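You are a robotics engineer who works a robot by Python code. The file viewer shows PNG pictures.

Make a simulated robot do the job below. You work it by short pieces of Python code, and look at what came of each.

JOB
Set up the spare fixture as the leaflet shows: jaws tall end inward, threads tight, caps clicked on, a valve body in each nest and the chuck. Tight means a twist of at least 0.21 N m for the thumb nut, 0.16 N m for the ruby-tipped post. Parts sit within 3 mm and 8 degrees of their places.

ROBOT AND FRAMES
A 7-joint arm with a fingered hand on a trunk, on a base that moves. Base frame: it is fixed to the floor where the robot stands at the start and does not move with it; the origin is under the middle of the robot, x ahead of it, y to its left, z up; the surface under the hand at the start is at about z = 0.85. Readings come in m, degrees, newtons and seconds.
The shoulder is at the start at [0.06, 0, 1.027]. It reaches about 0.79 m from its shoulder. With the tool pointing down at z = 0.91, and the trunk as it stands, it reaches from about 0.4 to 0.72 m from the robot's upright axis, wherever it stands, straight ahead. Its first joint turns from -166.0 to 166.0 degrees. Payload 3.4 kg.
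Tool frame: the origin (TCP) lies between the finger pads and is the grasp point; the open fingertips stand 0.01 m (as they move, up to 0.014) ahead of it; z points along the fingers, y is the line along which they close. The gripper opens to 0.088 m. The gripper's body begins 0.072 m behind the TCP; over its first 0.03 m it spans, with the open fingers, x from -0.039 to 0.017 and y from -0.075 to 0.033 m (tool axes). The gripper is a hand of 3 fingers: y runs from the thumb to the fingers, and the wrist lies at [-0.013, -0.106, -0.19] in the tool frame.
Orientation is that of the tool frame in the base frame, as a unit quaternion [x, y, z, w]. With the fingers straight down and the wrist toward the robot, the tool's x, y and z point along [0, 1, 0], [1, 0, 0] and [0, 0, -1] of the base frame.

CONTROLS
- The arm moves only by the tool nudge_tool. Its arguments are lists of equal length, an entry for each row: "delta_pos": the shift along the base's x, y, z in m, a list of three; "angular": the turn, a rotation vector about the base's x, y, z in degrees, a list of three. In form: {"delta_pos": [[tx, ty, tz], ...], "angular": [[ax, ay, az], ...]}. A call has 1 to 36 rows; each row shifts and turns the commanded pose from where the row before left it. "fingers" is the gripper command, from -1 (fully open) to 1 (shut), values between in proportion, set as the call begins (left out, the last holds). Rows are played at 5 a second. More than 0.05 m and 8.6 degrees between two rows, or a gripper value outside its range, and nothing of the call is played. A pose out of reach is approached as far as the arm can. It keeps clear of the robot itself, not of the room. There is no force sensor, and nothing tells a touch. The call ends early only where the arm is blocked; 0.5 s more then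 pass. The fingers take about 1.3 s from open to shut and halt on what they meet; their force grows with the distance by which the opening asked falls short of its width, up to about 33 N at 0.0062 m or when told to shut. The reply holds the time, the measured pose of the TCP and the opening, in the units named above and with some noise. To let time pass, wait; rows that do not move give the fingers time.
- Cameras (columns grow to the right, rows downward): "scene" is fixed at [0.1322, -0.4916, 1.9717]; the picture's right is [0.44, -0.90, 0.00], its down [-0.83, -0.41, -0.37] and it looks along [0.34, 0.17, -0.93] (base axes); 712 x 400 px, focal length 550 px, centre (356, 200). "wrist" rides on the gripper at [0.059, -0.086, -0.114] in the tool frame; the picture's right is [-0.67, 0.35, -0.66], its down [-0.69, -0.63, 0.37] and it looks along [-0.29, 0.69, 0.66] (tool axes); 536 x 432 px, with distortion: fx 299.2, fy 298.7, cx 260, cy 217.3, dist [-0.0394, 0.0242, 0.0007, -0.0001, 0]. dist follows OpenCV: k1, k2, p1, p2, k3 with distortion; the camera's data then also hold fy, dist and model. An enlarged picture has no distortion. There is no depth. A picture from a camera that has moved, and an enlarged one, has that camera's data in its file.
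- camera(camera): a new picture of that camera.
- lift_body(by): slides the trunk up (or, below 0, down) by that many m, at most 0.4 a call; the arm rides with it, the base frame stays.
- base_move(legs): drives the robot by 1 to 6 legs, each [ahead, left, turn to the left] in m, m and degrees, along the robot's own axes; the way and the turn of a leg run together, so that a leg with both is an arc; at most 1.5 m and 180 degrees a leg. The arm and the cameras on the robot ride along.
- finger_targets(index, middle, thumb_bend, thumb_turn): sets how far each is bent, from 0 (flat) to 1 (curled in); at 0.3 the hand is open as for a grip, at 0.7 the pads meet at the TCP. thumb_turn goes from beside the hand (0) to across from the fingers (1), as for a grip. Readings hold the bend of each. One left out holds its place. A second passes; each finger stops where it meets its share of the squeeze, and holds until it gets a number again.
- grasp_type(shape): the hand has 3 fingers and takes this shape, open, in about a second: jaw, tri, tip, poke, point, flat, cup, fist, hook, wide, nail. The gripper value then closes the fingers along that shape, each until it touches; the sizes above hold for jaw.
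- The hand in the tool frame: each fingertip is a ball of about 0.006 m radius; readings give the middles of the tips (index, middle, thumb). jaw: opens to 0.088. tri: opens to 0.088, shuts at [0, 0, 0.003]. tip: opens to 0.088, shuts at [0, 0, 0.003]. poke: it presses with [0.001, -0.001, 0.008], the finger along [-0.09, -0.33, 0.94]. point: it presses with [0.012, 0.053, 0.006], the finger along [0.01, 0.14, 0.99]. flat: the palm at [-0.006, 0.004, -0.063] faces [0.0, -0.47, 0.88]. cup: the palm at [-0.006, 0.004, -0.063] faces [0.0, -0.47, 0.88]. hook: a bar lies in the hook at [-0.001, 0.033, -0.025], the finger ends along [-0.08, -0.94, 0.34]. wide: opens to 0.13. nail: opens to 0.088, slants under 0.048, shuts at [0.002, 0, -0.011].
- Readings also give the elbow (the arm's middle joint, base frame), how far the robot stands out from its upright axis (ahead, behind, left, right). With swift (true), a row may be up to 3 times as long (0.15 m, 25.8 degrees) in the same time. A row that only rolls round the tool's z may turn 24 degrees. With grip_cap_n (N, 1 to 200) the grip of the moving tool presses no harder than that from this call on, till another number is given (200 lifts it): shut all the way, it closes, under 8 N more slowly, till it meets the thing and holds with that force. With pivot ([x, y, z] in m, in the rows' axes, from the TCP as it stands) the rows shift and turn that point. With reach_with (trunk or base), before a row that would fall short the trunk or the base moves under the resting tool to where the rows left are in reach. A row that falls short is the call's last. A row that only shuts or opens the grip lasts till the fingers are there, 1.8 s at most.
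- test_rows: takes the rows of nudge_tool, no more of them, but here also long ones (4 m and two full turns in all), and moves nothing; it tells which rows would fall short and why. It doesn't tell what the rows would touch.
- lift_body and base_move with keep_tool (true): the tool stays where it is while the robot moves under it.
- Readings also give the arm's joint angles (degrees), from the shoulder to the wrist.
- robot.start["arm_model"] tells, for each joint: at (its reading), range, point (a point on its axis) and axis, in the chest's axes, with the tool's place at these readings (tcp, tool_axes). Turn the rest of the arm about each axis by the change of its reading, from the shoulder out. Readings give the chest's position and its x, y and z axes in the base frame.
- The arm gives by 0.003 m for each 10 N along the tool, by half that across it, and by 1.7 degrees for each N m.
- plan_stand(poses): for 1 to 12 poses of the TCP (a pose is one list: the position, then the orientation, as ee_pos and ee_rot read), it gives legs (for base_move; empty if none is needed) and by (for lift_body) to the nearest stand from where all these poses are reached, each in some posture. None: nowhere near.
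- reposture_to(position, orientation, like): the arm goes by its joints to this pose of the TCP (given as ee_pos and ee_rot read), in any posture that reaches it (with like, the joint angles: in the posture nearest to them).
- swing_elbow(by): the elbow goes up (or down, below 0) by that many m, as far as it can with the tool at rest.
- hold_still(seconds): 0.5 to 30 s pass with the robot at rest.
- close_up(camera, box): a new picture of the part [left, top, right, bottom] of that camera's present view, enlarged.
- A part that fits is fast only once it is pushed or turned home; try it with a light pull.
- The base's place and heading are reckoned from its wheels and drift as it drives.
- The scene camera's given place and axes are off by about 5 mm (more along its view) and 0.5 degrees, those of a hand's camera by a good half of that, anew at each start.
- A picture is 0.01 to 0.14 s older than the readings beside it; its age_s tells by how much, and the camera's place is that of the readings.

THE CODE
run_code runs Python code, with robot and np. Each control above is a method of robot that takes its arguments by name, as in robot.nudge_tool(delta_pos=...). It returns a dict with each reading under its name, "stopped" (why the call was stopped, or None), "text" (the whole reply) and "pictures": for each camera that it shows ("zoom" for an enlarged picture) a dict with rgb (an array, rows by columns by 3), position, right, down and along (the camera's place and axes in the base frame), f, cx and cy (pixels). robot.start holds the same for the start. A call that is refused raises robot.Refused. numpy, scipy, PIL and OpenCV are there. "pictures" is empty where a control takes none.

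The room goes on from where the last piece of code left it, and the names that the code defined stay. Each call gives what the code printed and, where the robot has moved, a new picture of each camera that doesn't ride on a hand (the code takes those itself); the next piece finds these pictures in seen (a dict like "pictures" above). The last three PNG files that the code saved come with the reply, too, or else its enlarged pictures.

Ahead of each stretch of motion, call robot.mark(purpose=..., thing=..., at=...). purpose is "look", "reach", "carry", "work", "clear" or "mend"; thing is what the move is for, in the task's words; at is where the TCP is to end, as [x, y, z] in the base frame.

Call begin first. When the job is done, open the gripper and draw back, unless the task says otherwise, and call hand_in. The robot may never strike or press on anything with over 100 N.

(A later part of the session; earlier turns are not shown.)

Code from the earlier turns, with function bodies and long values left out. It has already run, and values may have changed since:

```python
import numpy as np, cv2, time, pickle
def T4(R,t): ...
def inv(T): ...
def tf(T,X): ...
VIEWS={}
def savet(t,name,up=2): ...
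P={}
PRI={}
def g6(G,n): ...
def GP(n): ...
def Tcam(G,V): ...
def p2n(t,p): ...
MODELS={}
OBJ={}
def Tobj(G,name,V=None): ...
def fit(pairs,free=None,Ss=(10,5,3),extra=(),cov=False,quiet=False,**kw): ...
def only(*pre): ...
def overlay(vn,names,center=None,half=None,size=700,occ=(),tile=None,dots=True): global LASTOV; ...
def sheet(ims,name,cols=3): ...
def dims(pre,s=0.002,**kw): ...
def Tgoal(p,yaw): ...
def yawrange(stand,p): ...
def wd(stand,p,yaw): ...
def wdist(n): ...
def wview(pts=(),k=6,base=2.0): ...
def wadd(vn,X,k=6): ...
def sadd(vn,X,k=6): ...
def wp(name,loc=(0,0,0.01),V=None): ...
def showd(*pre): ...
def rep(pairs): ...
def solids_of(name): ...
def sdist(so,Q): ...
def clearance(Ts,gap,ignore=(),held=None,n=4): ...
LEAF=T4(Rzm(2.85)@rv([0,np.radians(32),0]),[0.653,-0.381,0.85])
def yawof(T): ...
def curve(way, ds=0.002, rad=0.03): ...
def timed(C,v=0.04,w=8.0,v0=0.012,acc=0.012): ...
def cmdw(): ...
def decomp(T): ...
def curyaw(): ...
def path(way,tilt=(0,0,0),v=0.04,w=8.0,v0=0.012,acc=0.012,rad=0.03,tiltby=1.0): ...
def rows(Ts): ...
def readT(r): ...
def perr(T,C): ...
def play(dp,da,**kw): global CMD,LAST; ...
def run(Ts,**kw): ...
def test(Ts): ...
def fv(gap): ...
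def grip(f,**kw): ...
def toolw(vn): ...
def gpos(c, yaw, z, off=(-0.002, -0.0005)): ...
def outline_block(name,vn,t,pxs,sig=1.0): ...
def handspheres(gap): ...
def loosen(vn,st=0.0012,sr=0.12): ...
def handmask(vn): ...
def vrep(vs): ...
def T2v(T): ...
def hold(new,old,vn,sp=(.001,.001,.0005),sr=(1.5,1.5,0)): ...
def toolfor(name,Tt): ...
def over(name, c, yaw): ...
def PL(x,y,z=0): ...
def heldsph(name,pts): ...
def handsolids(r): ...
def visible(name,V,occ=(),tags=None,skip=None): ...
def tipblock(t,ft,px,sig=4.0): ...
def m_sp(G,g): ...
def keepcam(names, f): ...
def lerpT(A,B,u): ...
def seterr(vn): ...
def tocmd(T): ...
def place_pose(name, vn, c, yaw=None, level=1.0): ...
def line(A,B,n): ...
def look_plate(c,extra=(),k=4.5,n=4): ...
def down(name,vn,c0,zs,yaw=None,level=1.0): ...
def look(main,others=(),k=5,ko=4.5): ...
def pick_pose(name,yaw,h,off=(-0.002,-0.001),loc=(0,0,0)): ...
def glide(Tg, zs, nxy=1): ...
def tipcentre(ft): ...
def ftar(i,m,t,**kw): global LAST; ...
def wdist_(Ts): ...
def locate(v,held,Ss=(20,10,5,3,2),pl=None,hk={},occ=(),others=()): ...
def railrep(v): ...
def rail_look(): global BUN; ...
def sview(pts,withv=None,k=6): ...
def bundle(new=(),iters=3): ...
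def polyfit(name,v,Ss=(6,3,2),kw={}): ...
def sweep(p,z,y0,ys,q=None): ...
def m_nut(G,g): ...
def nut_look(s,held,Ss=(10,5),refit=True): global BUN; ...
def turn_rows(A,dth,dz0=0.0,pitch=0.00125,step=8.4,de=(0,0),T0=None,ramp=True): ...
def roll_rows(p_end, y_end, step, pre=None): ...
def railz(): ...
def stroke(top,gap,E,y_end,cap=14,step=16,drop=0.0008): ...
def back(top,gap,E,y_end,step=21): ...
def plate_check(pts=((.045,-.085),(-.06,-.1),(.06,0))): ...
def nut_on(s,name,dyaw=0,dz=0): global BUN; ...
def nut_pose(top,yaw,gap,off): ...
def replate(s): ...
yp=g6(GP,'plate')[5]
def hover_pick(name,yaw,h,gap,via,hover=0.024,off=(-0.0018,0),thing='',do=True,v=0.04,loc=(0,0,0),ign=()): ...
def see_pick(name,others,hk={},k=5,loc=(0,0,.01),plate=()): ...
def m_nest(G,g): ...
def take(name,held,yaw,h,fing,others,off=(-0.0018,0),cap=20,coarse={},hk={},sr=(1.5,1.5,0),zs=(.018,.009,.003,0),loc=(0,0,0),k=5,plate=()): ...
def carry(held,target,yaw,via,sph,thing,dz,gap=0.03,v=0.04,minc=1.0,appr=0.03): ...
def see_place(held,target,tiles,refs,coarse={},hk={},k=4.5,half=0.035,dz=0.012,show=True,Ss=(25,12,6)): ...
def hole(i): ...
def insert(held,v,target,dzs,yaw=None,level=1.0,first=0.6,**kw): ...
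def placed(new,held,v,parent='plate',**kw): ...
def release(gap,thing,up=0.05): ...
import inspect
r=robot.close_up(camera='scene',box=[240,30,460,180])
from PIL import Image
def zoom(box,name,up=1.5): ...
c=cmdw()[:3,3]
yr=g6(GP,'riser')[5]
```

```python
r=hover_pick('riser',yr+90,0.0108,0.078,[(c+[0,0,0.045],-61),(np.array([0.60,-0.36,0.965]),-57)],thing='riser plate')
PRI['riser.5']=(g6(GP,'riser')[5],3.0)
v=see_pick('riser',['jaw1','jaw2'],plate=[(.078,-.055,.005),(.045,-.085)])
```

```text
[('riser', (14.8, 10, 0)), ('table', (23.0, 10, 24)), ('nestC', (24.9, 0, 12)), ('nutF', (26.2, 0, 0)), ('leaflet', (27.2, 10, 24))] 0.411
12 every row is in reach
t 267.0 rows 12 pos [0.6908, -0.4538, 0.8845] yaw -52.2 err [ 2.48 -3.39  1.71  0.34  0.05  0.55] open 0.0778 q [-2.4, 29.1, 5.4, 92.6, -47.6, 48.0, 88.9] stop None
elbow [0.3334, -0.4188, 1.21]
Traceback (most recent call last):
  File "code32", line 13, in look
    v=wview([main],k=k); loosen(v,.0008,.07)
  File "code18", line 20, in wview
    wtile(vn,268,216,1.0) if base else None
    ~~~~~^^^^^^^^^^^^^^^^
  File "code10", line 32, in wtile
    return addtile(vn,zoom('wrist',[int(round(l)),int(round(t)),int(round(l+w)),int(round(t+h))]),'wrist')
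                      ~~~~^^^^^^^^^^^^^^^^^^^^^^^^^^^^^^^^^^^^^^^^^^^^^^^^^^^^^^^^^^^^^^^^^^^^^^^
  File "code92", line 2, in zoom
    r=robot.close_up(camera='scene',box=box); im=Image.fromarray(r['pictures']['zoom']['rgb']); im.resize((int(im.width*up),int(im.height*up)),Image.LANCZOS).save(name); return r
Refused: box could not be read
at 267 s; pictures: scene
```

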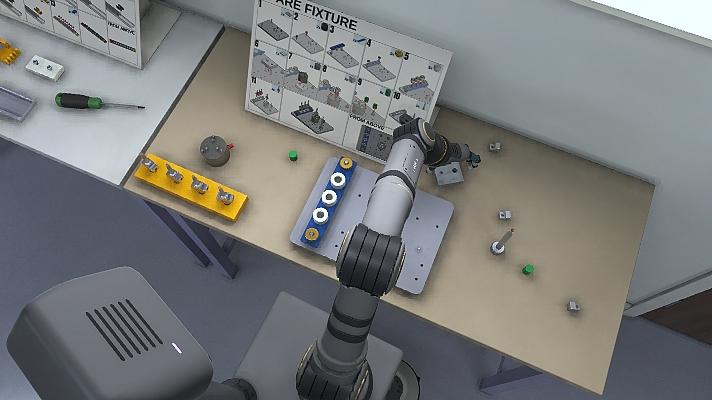

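```python
import linecache,gc,types
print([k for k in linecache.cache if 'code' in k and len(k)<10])
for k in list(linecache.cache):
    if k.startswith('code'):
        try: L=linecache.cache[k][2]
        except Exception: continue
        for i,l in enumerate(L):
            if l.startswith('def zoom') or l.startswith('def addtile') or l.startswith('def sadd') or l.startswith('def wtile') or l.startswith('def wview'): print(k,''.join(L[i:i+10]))
print([ (o.__code__.co_filename) for o in gc.get_objects() if isinstance(o,types.FunctionType) and o.__name__=='zoom'])
```

```text
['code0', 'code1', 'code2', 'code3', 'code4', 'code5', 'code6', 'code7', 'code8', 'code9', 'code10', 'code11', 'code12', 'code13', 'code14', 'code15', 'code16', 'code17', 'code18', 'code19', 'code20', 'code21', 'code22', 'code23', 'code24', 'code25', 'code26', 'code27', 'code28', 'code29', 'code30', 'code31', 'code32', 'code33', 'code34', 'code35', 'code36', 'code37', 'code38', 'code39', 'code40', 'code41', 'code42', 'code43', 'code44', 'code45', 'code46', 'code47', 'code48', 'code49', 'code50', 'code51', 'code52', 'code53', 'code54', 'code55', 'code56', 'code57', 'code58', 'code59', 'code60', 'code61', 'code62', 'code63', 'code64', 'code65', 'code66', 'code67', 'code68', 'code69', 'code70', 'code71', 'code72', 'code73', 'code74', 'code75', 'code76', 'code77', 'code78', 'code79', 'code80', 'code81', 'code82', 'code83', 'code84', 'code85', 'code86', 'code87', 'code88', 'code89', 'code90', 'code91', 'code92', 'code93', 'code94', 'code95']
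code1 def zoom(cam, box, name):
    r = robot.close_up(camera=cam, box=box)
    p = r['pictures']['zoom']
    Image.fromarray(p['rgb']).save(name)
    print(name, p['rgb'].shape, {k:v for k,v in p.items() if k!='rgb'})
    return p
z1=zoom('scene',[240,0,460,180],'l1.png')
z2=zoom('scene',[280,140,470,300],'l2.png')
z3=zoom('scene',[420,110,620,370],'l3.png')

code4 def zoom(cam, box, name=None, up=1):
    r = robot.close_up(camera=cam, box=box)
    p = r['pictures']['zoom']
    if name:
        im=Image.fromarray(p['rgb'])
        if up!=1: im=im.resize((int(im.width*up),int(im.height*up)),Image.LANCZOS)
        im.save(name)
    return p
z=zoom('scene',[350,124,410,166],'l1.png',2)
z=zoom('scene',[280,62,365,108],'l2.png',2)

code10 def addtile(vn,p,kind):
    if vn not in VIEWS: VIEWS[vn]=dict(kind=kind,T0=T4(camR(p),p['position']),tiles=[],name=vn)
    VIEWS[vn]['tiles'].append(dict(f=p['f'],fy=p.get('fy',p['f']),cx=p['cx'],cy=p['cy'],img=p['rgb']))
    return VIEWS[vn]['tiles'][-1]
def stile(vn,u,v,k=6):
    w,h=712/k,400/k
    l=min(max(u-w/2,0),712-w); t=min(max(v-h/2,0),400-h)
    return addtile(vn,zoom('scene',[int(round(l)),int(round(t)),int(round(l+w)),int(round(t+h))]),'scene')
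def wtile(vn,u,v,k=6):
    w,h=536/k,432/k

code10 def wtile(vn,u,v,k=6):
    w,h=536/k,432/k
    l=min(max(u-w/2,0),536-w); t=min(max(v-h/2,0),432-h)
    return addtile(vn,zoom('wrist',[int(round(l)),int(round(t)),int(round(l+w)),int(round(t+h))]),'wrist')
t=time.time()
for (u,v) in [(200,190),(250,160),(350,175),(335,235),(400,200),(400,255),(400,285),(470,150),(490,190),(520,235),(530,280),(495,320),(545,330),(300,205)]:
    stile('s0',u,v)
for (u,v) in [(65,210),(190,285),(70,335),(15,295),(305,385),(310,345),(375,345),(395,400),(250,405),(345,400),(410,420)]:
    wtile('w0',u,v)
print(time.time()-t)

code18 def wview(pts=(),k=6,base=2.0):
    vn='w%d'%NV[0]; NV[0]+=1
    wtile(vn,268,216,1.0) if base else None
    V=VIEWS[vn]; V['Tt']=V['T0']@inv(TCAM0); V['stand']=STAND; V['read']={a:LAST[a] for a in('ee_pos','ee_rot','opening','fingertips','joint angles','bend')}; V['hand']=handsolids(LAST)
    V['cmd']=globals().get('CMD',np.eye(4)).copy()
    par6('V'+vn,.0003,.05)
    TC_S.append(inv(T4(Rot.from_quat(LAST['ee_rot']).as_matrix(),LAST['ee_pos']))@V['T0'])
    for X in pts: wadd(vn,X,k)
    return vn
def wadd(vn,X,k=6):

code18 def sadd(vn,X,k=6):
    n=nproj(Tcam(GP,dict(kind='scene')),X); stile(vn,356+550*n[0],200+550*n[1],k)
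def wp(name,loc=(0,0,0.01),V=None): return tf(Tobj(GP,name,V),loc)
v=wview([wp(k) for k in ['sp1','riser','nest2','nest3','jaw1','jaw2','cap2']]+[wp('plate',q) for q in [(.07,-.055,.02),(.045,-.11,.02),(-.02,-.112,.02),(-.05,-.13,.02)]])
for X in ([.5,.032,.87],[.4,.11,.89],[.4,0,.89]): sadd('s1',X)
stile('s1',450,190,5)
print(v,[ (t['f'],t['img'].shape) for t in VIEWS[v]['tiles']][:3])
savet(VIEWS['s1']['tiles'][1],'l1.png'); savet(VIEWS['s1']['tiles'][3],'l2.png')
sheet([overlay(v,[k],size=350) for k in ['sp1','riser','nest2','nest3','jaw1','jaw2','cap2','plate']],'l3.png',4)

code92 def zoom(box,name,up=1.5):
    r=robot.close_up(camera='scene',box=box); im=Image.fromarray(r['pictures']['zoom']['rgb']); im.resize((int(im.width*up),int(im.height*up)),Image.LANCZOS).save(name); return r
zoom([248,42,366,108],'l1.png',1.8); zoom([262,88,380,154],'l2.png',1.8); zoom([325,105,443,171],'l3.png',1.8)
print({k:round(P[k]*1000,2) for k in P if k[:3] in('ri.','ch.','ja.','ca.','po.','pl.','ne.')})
at 267 s; pictures: none, as the robot has not moved
```

```python
def zoom(cam, box, name=None, up=1):
    r = robot.close_up(camera=cam, box=box)
    p = r['pictures']['zoom']
    if name:
        im=Image.fromarray(p['rgb'])
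        if up!=1: im=im.resize((int(im.width*up),int(im.height*up)),Image.LANCZOS)
        im.save(name)
    return p
def src(name):
    out=None
    for k in sorted([k for k in linecache.cache if k.startswith('code') and k[4:].isdigit()],key=lambda s:int(s[4:])):
        L=linecache.cache[k][2]
        for i,l in enumerate(L):
            if l.startswith('def '+name+'(') or l.startswith('class '+name):
                j=i+1
                while j<len(L) and (L[j].startswith(' ') or not L[j].strip()): j+=1
                out='#'+k+'\n'+''.join(L[i:j])
    print(out)
v=see_pick('riser',['jaw1','jaw2'],plate=[(.078,-.055,.005),(.045,-.085)])
for n in ['Geo','fit','only','overlay','path','run','clearance','fv','grip','newobj','Tobj','bp']: src(n)
```

```text
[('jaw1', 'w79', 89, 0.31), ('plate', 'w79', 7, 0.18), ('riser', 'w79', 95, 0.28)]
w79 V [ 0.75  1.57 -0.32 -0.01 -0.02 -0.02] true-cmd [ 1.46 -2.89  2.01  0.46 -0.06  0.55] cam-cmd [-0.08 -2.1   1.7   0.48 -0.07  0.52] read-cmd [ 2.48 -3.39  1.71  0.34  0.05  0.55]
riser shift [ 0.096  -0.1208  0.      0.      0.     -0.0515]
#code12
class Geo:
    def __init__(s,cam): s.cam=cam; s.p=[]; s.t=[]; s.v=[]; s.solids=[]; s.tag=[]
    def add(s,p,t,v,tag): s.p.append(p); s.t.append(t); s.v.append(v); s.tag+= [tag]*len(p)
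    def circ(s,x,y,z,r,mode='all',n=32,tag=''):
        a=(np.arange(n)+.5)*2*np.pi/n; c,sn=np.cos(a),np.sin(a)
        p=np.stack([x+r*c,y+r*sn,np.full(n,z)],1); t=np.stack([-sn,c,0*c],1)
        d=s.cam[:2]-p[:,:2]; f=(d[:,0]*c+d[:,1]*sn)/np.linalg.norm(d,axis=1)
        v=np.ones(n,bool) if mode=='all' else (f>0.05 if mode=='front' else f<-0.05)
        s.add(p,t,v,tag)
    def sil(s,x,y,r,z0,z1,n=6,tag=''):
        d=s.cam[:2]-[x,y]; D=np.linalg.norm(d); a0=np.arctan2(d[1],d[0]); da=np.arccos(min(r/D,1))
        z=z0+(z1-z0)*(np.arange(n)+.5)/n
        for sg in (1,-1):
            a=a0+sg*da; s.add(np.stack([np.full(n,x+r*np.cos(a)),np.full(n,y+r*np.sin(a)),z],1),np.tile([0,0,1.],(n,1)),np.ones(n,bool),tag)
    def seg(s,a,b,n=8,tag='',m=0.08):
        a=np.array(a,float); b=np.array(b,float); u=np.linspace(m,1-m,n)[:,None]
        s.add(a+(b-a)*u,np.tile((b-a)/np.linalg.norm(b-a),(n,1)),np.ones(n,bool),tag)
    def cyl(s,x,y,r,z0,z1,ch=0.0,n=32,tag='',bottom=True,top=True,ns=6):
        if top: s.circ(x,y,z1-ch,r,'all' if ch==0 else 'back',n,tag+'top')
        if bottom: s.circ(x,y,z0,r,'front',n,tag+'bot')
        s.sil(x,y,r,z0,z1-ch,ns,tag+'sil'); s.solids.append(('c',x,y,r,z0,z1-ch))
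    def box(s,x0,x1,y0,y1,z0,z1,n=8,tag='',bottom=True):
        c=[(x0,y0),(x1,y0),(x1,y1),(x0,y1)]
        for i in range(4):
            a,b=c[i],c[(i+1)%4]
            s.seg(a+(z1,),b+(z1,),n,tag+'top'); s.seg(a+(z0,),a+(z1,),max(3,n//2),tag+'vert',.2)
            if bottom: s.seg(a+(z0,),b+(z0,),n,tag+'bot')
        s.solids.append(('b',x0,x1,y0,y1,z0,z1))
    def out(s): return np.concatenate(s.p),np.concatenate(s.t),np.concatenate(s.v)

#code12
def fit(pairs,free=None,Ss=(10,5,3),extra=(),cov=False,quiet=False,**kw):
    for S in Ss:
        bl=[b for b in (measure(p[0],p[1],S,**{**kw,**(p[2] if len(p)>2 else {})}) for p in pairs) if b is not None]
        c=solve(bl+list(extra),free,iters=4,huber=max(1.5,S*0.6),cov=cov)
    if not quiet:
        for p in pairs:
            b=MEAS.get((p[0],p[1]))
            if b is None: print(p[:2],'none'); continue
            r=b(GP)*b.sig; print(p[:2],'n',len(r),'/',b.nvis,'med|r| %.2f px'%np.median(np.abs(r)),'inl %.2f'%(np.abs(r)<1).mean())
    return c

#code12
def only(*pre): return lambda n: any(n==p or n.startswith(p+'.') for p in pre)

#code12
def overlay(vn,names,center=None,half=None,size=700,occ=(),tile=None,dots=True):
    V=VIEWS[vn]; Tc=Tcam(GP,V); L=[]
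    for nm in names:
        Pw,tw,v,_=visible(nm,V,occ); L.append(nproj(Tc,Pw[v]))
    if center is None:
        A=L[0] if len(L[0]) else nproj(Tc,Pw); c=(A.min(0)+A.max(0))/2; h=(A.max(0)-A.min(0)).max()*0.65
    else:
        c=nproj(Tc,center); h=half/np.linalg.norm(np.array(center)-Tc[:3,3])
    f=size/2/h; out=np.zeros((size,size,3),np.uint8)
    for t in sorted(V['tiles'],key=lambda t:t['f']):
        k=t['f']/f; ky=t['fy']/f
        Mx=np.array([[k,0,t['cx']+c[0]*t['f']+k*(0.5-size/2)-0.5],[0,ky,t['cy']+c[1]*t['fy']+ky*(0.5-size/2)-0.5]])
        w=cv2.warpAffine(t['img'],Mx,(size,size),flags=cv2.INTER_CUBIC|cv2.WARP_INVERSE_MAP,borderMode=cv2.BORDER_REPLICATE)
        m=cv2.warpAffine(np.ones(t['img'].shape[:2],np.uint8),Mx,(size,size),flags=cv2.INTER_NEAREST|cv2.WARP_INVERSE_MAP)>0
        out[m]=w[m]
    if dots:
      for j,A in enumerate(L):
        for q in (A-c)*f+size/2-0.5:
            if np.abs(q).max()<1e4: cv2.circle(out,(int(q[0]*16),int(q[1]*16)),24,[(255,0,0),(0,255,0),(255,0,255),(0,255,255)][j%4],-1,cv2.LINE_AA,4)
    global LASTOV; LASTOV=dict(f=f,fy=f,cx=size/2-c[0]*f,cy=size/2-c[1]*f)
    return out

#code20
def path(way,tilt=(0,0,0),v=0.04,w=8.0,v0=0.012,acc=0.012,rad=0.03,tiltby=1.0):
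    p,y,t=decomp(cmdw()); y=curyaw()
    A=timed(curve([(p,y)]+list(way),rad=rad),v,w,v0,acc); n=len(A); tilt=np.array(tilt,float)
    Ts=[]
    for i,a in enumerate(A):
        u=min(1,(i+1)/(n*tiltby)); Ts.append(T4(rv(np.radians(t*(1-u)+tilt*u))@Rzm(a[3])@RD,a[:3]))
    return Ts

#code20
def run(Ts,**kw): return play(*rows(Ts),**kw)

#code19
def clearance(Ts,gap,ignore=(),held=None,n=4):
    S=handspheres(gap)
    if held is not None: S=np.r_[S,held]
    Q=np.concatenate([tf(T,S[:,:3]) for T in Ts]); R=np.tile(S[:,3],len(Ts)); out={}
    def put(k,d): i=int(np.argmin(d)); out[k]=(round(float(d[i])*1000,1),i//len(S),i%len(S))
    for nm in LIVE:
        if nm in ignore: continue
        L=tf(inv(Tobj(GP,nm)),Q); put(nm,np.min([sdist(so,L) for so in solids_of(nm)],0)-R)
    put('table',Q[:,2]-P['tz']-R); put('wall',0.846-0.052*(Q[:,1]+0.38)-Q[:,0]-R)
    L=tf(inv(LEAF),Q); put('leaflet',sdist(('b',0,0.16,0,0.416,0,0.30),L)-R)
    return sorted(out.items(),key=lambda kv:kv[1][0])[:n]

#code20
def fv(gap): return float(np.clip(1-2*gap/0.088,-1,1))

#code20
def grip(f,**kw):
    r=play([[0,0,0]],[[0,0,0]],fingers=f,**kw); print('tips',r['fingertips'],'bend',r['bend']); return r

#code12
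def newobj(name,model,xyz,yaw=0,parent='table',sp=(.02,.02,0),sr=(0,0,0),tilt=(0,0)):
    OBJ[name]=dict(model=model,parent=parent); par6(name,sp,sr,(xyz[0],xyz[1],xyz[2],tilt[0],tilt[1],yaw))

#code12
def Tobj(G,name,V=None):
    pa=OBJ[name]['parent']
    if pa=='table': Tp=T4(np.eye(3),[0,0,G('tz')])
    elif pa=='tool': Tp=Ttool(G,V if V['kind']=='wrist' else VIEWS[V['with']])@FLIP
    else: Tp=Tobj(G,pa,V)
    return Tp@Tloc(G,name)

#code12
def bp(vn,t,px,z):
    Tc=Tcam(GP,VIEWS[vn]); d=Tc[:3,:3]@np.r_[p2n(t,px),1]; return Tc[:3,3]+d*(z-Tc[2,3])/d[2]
at 267 s; pictures: l1.png, l2.png
```

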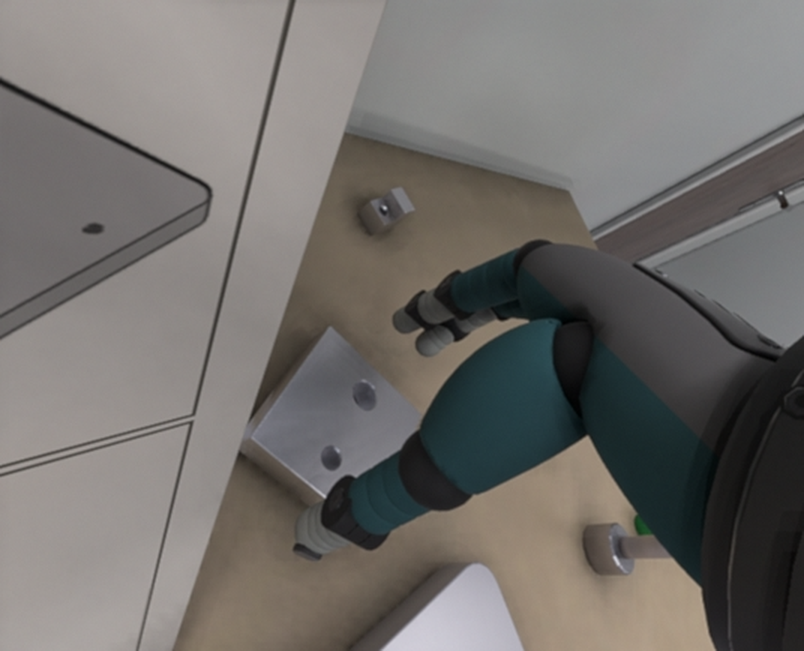

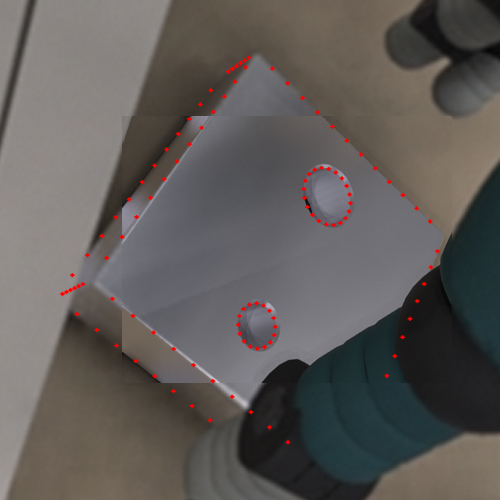

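```python
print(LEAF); src('handspheres')
V=VIEWS[v]; t=V['tiles'][0]; Tc=Tcam(GP,V); im=t['img'].copy()
def drawpts(im,t,Tc,X,col):
    for x in X:
        q=inv(Tc)@np.r_[x,1]
        if q[2]<=0.005: continue
        u,w=t['cx']+t['f']*q[0]/q[2],t['cy']+t['fy']*q[1]/q[2]
        if abs(u)<3000 and abs(w)<3000: cv2.circle(im,(int(u),int(w)),1,col,-1)
drawpts(im,t,Tc,[tf(LEAF,(0,0,z)) for z in np.linspace(0,.3,120)],(255,0,0))
drawpts(im,t,Tc,[tf(LEAF,(0,y,0)) for y in np.linspace(0,.4,120)],(0,255,0))
Image.fromarray(im).resize((804,648)).save('l1.png'); print(Tc[:3,3], tf(inv(LEAF),Tc[:3,3]))
```

```text
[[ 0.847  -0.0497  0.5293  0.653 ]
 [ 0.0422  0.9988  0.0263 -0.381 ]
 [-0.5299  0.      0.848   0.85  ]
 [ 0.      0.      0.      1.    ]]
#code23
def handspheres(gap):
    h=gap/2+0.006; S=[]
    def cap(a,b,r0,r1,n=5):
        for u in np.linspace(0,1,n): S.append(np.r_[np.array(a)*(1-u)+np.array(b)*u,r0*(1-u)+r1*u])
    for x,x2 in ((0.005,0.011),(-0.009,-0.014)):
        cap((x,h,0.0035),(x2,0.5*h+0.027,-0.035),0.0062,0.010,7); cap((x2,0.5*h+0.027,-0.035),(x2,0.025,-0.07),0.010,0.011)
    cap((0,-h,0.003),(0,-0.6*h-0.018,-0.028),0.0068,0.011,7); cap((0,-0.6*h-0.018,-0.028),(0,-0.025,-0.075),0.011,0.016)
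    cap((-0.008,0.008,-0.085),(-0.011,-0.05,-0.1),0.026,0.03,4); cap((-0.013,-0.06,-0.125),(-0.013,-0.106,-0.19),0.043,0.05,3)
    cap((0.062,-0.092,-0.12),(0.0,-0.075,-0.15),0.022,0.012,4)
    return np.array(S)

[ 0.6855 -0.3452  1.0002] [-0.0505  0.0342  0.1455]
at 267 s; pictures: l1.png
```

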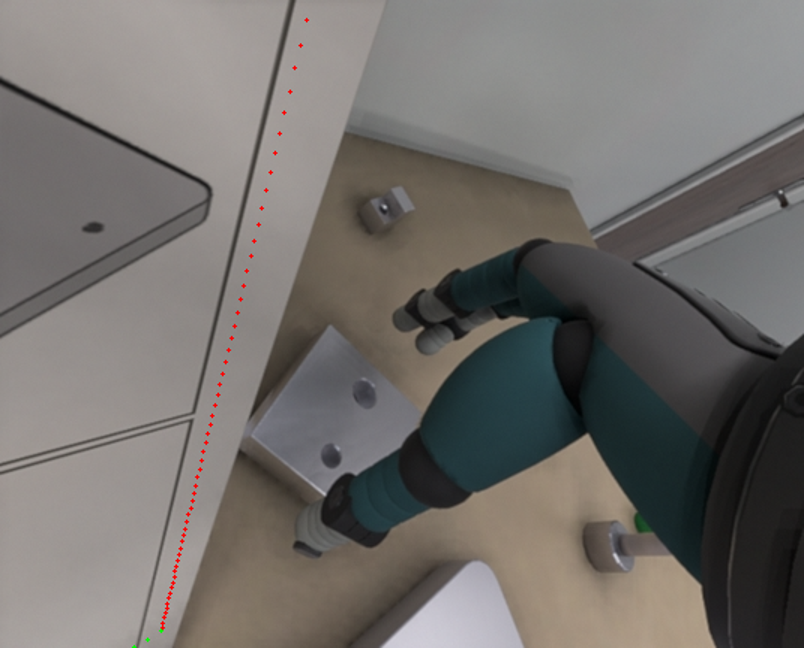

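```python
sv=sview([tf(LEAF,(0,0,0.28)),tf(LEAF,(0,0,0.02))],k=4)
savet(VIEWS[sv]['tiles'][0],'l1.png',1.5); savet(VIEWS['s0']['tiles'][0],'l2.png',1)
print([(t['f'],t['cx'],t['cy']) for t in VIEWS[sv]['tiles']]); src('p2n')
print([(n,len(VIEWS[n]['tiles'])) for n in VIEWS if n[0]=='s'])
```

```text
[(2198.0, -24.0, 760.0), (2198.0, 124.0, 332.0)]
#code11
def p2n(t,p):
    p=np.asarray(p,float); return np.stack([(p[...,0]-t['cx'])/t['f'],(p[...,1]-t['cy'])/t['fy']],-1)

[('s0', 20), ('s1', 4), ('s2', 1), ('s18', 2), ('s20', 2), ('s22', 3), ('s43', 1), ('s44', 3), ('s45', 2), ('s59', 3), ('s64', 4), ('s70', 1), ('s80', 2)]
at 267 s; pictures: l1.png, l2.png
```

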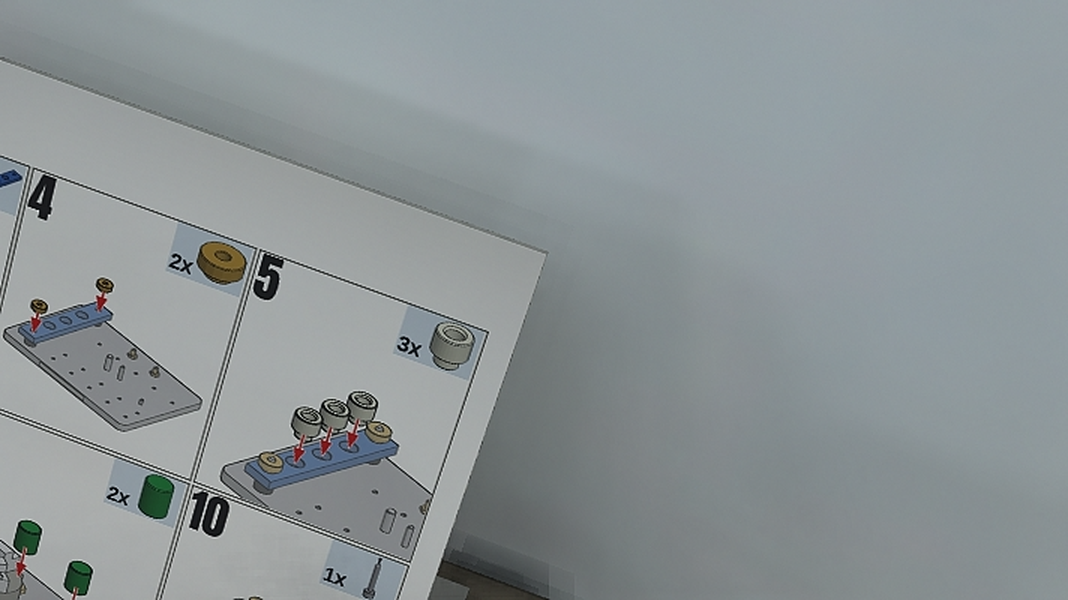

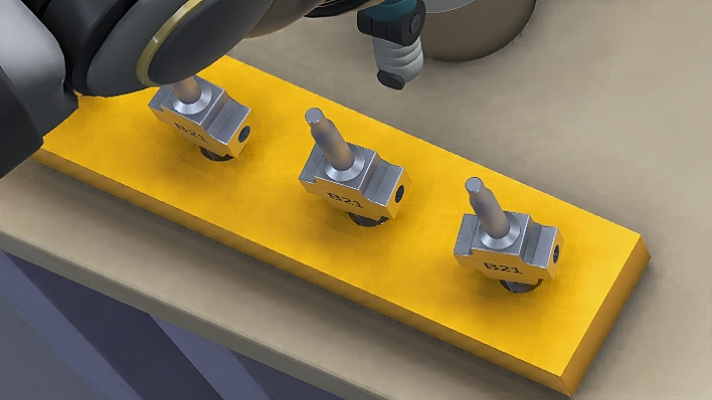

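```python
def ray(vn,t,px):
    Tc=Tcam(GP,VIEWS[vn]); d=Tc[:3,:3]@np.r_[p2n(t,px),1]; return Tc[:3,3],d/np.linalg.norm(d)
ts=VIEWS[sv]['tiles'][0]; tw=VIEWS[v]['tiles'][0]
o1,a=ray(sv,ts,np.array([547,253])/1.5); _,b=ray(sv,ts,np.array([428,598])/1.5); n1=np.cross(a,b)
o2,c_=ray(v,tw,np.array([384,0])/1.5); _,d=ray(v,tw,np.array([173,648])/1.5); n2=np.cross(c_,d)
dl=np.cross(n1,n2); dl/=np.linalg.norm(dl); dl*=np.sign(dl[2])
for z in (0.85,0.9,0.95,1.0,1.05):
    X=np.linalg.solve(np.array([n1,n2,[0,0,1]]),[n1@o1,n2@o2,z]); print(X,tf(inv(LEAF),X))
print(dl,np.degrees(np.arccos(abs(n1@n2)/np.linalg.norm(n1)/np.linalg.norm(n2))))
```

```text
[ 0.6458 -0.3813  0.85  ] [-0.0062  0.0001 -0.0038]
[ 0.6748 -0.3799  0.9   ] [-0.008 -0.     0.054]
[ 0.7038 -0.3786  0.95  ] [-0.0099 -0.0001  0.1117]
[ 0.7328 -0.3772  1.    ] [-0.0117 -0.0002  0.1695]
[ 0.7618 -0.3758  1.05  ] [-0.0136 -0.0003  0.2273]
[0.5018 0.0235 0.8646] 45.688918925898946
at 267 s; pictures: none, as the robot has not moved
```

```python
e=np.array([0.5018,0.0235,0.8646]); yv=LEAF[:3,1]-e*(e@LEAF[:3,1]); yv/=np.linalg.norm(yv); LEAF=T4(np.stack([np.cross(yv,e),yv,e],1),[0.6458,-0.3813,0.85]); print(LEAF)
Tc=Tcam(GP,VIEWS[v]); sv=sview([Tc[:3,3]],k=6); t=VIEWS[sv]['tiles'][0]; im=t['img'].copy(); Ts_=Tcam(GP,VIEWS[sv])
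X=[]
for a in (-1,1):
    for u in np.linspace(-1,1,12):
        for dz in (0,-0.023):
            X+=[tf(Tc,(a*.021,u*.021,dz)),tf(Tc,(u*.021,a*.021,dz))]
drawpts(im,t,Ts_,X,(255,0,0)); sheet([np.array(Image.fromarray(x).resize((1068,600))) for x in (t['img'],im)],'l1.png',1)
src('decomp'); src('curve'); src('timed'); src('play'); src('rows'); src('perr')
```

```text
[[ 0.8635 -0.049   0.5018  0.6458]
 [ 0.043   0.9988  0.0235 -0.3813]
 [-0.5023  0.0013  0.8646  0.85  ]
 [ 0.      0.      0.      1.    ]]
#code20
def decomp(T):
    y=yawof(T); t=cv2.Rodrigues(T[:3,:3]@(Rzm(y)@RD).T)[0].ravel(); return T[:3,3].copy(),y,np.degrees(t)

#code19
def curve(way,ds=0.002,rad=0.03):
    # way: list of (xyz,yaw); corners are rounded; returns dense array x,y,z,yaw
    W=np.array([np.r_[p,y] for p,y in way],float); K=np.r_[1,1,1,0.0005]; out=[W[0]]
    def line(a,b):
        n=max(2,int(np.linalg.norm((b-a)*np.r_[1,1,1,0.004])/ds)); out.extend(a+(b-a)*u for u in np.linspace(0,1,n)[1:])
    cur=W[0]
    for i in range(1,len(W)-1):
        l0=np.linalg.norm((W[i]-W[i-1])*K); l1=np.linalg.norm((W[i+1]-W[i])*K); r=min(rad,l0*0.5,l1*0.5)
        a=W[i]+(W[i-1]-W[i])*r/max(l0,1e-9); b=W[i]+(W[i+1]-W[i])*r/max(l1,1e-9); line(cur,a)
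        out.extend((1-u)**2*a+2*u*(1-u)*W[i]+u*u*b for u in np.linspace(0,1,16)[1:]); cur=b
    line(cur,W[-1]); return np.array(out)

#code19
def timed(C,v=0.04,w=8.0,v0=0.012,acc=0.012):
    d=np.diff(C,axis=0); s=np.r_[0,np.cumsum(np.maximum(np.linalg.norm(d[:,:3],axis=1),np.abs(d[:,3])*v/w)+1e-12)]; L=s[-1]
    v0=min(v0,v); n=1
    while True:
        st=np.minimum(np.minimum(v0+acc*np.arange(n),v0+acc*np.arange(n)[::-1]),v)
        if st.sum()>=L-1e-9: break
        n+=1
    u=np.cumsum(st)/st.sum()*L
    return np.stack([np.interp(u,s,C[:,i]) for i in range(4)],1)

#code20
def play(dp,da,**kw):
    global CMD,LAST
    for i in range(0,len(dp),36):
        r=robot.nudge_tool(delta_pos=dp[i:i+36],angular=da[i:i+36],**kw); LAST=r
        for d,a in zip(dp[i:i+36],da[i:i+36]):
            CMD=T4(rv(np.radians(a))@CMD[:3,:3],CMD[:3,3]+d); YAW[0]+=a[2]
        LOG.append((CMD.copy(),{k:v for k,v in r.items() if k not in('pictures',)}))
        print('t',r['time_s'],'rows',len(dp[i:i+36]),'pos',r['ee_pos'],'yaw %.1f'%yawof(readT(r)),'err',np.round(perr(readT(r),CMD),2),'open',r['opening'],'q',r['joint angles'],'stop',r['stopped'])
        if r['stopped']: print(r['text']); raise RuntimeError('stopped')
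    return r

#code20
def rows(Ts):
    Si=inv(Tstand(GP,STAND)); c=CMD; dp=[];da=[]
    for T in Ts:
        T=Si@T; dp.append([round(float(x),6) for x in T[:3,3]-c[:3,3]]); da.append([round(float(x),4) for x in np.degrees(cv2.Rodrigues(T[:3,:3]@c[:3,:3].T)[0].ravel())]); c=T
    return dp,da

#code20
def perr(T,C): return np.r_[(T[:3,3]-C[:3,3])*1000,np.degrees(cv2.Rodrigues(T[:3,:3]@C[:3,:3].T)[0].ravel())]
at 267 s; pictures: l1.png
```

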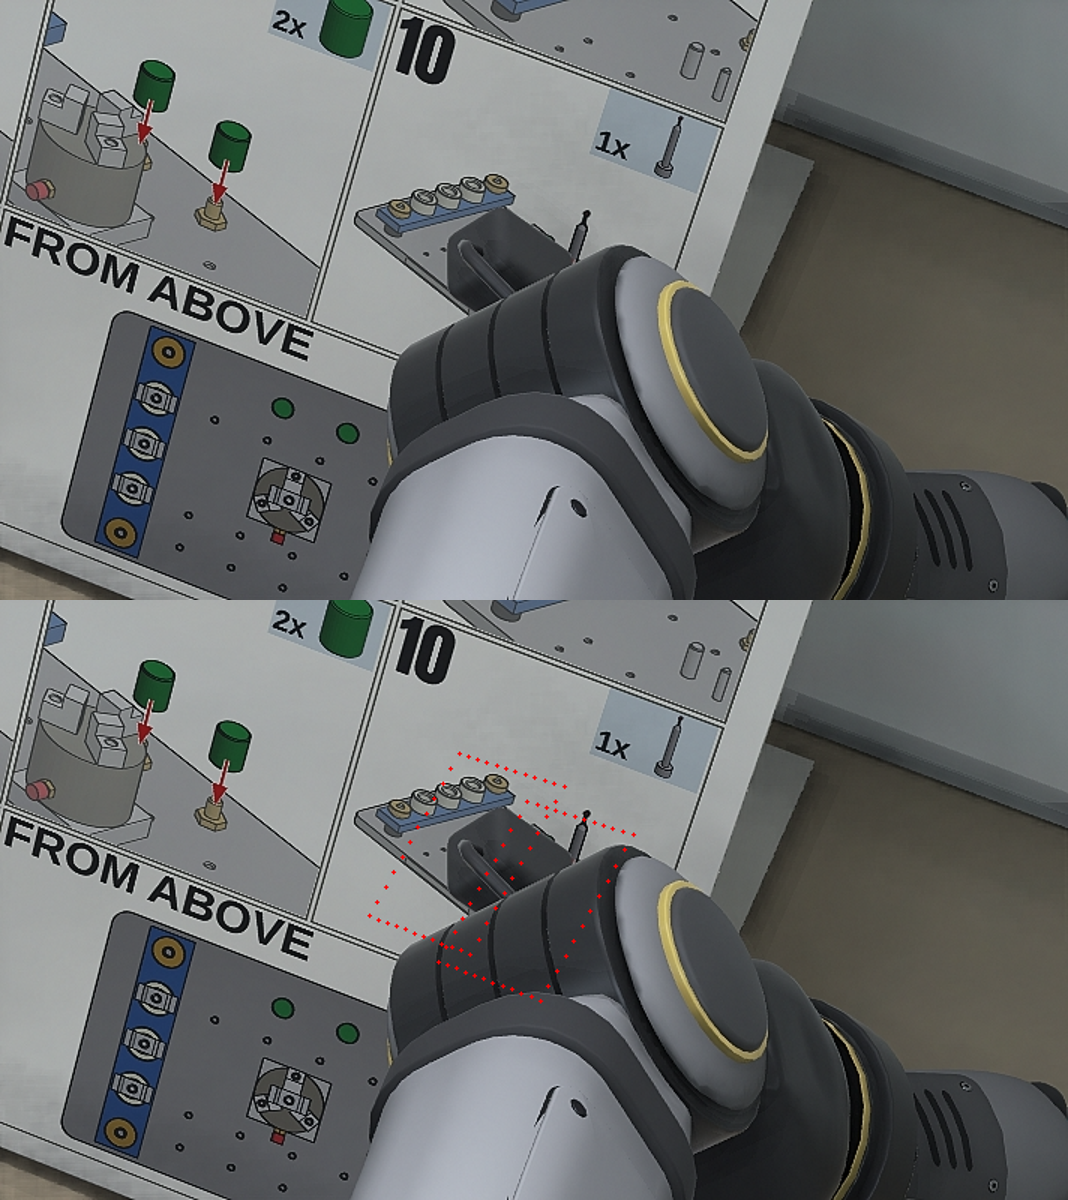

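```python
yr=g6(GP,'riser')[5]
v=take('riser','h9',yr+90,0.0110,(0.475,0.475,0.515),['jaw1','post'],off=(0,0),cap=20,sr=(1.5,1.5,3),k=3.3,plate=[(.10,-.14,0)])
```

```text
descent [ -1.5962  -1.0202 -23.8118  -0.4618   0.059   -0.5977]
t 268.2 rows 4 pos [0.6883, -0.4537, 0.8618] yaw -52.7 err [ 1.56 -2.27  2.82 -0.04 -0.04  0.68] open 0.0778 q [-4.0, 31.6, 3.9, 93.7, -50.1, 46.3, 92.9] stop None
t 269.4 open 0.0507 tips [[0.0055, 0.0358, 0.0035], [-0.0097, 0.0342, 0.0041], [0.0054, -0.0299, 0.0033]] bend [0.43, 0.44, 0.52, 0.97] centre [1.27 2.96] 33.11
[('jaw1', 'w82', 26, 0.56), ('post', 'w82', 29, 0.26), ('plate', 'w82', 7, 0.28)]
w82 V [ 0.26  0.11  0.14  0.05 -0.05  0.02] true-cmd [ 1.88 -2.81  2.2  -0.06  0.18  0.49] cam-cmd [ 1.61 -2.87  2.34 -0.07  0.11  0.51] read-cmd [ 1.56 -2.27  2.82 -0.04 -0.04  0.68]
('riserc', 'w82') n 50 / 93 med|r| 0.29 px inl 0.88
moved by grip [ 2.8942 -1.5295  0.      0.      0.     -4.9329]
h9 [  2.7118   1.1128 -11.188    0.507    0.2758 -94.8786]
at 269 s; pictures: scene, l1.png
```

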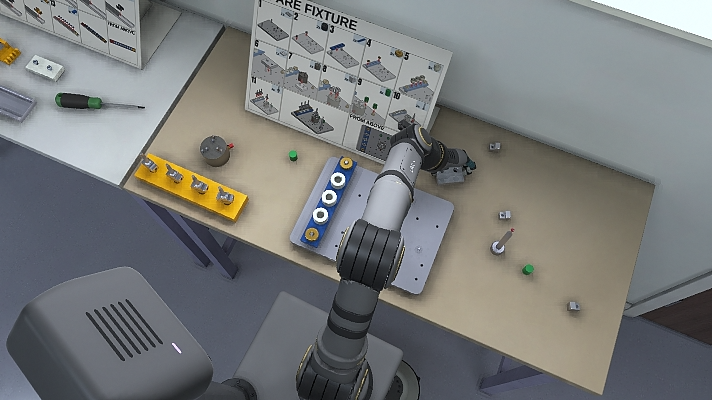

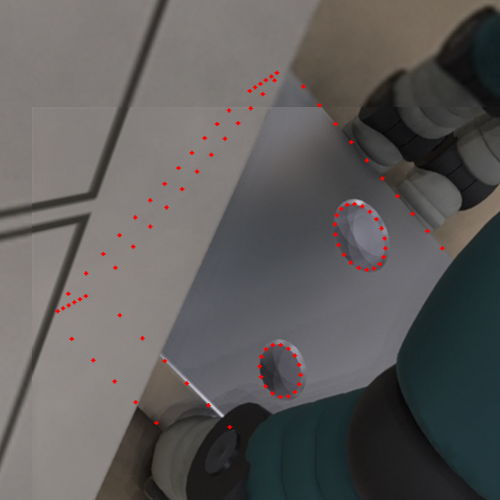

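```python
yp=T2v(Tobj(GP,'plate'))[1]; RC=lambda z=0: PL(0.00005,-0.02492,z)
c=cmdw()[:3,3]; hy=yp-g6(GP,'h9')[5]; print(yp,hy)
sph=[(x,y,0.0065,0.008) for x in (-.024,0,.024) for y in (-.024,0,.024)]
r=carry('h9',RC(P['pl.ph']+0.005),hy,[(c+[-0.004,0,0.065],-50)],sph,'riser plate',0.033,gap=0.058,appr=0.018)
v=see_place('h9',RC(P['pl.ph']+0.005),[PL(0,.08,.04),PL(.078,0,.01),PL(.078,-.055,.01),PL(.045,.03),PL(0,-.045,0.01)],['railP'],k=3.3,half=0.055)
```

```text
3.0287846339098174 97.90735348540518
[('plate', (2.8, 22, 50)), ('table', (20.7, 0, 53)), ('leaflet', (22.5, 0, 43)), ('nestB', (62.7, 22, 16)), ('railP', (64.0, 22, 14))] 0.348
24 every row is in reach
t 274.8 rows 24 pos [0.5054, -0.3826, 0.911] yaw 98.4 err [ 0.49 -1.7   1.32 -0.25 -0.08  0.27] open 0.0505 q [43.6, 13.3, 37.7, 113.2, 29.6, 68.9, -118.1] stop None
[[0.0055, 0.0358, 0.0035], [-0.0097, 0.0342, 0.0041], [0.0048, -0.0294, 0.0027]] elbow [0.256, -0.4757, 1.2482]
[('plate', 'w83', 184, 0.52), ('railP', 'w83', 37, 0.37)]
w83 V [-0.01 -0.3  -0.33  0.03 -0.05 -0.06] true-cmd [ 0.83 -3.14  1.83 -0.22 -0.19  0.16] cam-cmd [ 0.78 -2.84  1.49 -0.2  -0.13  0.1 ] read-cmd [ 0.49 -1.7   1.32 -0.25 -0.08  0.27]
('h9', 'w83') n 89 / 91 med|r| 0.35 px inl 0.83
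h9 [  2.7703   1.2696 -11.6303   2.1203   0.2611 -94.9187]
held - target [-0.5007 -0.4546 -0.6309] yaw 3.13 tilt [-0.7766  1.8766]
at 275 s; pictures: scene, l2.png
```

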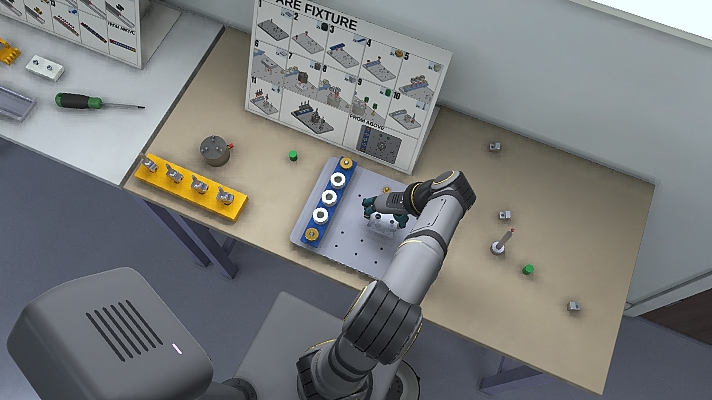

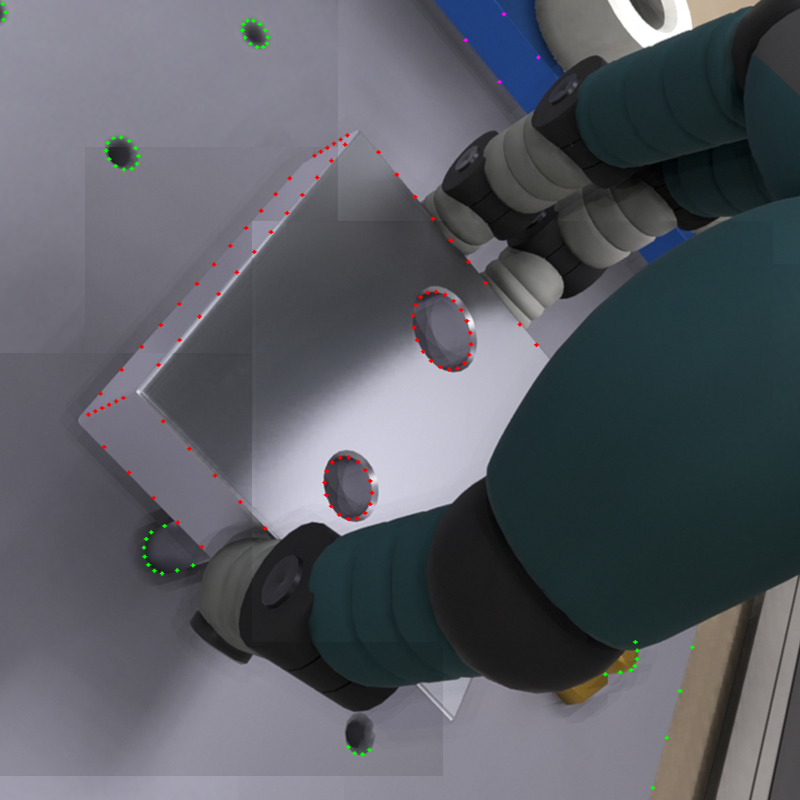

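```python
To=Tobj(GP,'h9',VIEWS[v]); h=P['ri.h']
for q in [(0,.015,h),(0,-.016,h),(-.029,-.029,.006),(-.029,.029,.006),(.029,-.029,.006)]: wadd(v,tf(To,q),6)
sheet([overlay(v,['h9'],size=500,center=tf(To,q),half=0.011,dots=False) for q in [(0,.015,h),(0,-.016,h),(-.027,-.027,.006),(-.029,.027,.006),(.029,-.029,.006),(0,-.041+.025,-0.02)]],'l1.png',3)
src('measure'); src('visible'); src('par')
```

```text
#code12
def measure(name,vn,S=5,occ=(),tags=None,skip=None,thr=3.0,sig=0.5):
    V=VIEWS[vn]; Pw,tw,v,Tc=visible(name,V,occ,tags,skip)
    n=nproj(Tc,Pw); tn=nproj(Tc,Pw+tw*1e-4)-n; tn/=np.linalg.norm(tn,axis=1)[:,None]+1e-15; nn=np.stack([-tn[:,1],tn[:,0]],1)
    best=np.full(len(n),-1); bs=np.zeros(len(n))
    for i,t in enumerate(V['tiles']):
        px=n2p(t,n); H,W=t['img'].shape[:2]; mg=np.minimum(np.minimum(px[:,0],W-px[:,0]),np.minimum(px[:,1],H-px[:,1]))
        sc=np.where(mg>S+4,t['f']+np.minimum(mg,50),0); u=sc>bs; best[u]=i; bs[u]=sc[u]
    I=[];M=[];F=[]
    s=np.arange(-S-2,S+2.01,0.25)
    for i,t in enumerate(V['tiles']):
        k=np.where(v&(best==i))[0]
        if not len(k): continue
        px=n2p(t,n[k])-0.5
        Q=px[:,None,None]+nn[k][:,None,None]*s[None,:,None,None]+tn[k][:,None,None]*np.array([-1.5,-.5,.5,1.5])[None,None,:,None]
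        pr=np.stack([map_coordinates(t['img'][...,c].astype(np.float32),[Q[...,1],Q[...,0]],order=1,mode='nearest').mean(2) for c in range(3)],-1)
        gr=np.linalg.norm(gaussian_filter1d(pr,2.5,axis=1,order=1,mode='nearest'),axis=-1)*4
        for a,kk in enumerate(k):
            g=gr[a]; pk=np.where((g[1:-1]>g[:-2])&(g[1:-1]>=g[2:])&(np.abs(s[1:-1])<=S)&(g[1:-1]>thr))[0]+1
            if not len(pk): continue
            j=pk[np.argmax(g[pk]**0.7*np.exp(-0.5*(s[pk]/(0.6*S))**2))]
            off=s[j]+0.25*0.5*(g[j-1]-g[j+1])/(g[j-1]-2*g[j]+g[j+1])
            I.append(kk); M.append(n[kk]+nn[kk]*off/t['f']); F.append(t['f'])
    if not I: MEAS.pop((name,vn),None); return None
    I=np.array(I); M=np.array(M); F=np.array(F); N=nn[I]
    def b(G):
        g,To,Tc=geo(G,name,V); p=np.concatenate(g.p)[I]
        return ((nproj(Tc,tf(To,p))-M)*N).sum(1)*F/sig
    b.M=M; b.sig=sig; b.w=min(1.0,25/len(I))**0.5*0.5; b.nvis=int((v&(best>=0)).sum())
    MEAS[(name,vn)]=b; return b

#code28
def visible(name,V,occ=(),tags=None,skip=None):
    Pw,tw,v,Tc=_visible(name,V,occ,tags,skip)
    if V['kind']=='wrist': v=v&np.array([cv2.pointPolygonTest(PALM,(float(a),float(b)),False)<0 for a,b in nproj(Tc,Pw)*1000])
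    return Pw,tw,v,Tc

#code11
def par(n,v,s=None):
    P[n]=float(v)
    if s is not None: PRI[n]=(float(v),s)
at 275 s; pictures: l1.png
```

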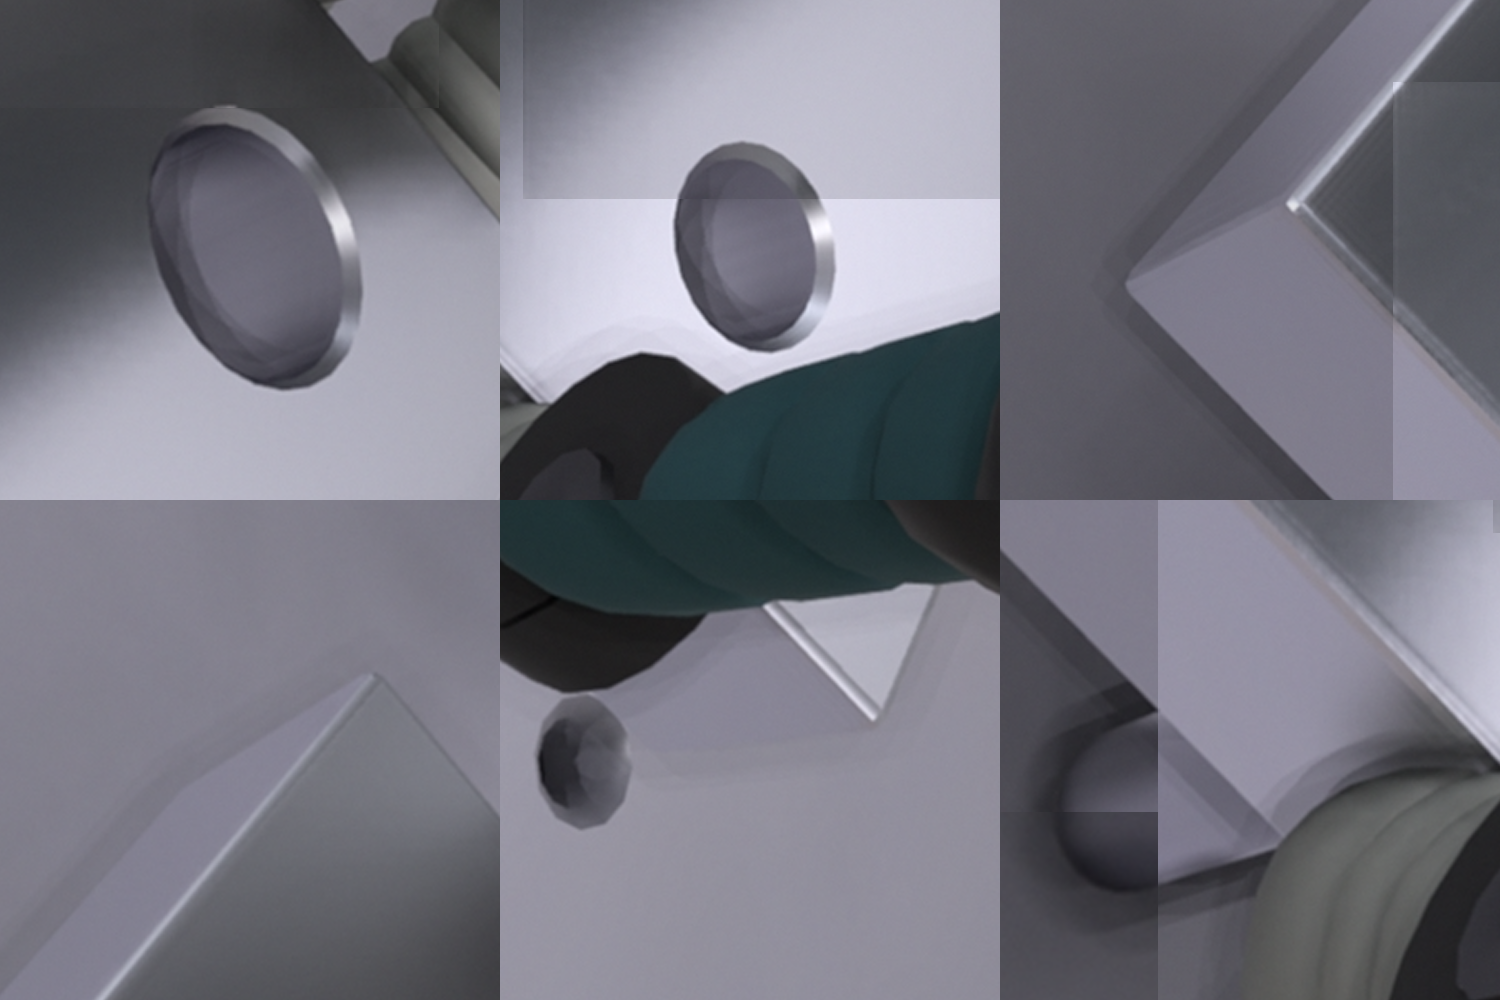

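```python
def m_riser2(G,g):
    D=lambda k:G('r2.'+k); a,h,ch,c=D('a'),D('h'),D('ch'),D('c')
    for nx,ny in ((1,0),(-1,0),(0,1),(0,-1)):
        n=np.array([nx,ny,0.]); t=np.array([-ny,nx,0.]); near=(g.cam@n)>a
        if near:
            g.seg(n*a-t*a+[0,0,ch],n*a+t*a+[0,0,ch],14,'bot'); g.seg(n*(a-ch/2)-t*a+[0,0,h-ch/2],n*(a-ch/2)+t*a+[0,0,h-ch/2],14,'near'); 
        else:
            g.seg(n*(a-ch*0.3)-t*a+[0,0,h-ch*0.7],n*(a-ch*0.3)+t*a+[0,0,h-ch*0.7],14,'far'); g.seg(n*(a-ch*0.3)-t*a+[0,0,h-ch*0.7],n*(a-ch*0.3)+t*a+[0,0,h-ch*0.7],14,'dup')
    for y,r in ((D('yb'),D('rb')),(D('ys'),D('rs'))):
        g.circ(0,y,h,r+c,'all',28,'hole'); g.circ(0,y,h-c,r,'back',28,'fine')
    g.solids.append(('b',-a+ch,a-ch,-a+ch,a-ch,ch,h-ch))
MODELS['riser2']=m_riser2; dims('r2',0.001,a=29,h=14,yb=15,ys=-16,rb=5.9,rs=3.9); dims('r2',0.0002,ch=0.5,c=0.65)
for n in ('riser','h9'): OBJ[n]['model']='riser2'
RK=dict(skip=['near','dup'],thr=1.5)
PRI['h9.2']=(P['h9.2'],0.002)
prs=[('riser','w79',dict(skip=['near','dup','bot'],thr=1.5)),('h9',v,RK)]
fit([(a,b,{**c,'skip':c['skip']+['fine']}) for a,b,c in prs],only('riser','h9'),Ss=(12,8,5),quiet=True)
fit(prs,only('riser','h9','r2'),Ss=(5,4,3,2)); print({k:round(P[k]*1000,2) for k in P if k[:3]=='r2.'}); print(g6(GP,'h9'))
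p,y,t=T2v(Tobj(GP,'h9',VIEWS[v])); print((p-RC(P['pl.ph']))*1000,y,t)
sheet([overlay(v,['h9'],size=800),overlay('w79',['riser'],size=800)],'l1.png')
```

```text
('riser', 'w79') n 100 / 107 med|r| 0.19 px inl 0.97
('h9', 'w83') n 116 / 116 med|r| 0.12 px inl 0.97
{'r2.a': np.float64(28.93), 'r2.h': np.float64(13.8), 'r2.yb': np.float64(15.09), 'r2.ys': np.float64(-15.86), 'r2.rb': np.float64(5.83), 'r2.rs': np.float64(3.85), 'r2.ch': np.float64(0.43), 'r2.c': np.float64(0.6)}
[  0.0026   0.0013  -0.0117   1.6756   0.2414 -95.0414]
[-0.4633 -0.6125  4.2596] 3.0152811944493614 [-0.6948  1.439 ]
at 275 s; pictures: l1.png
```

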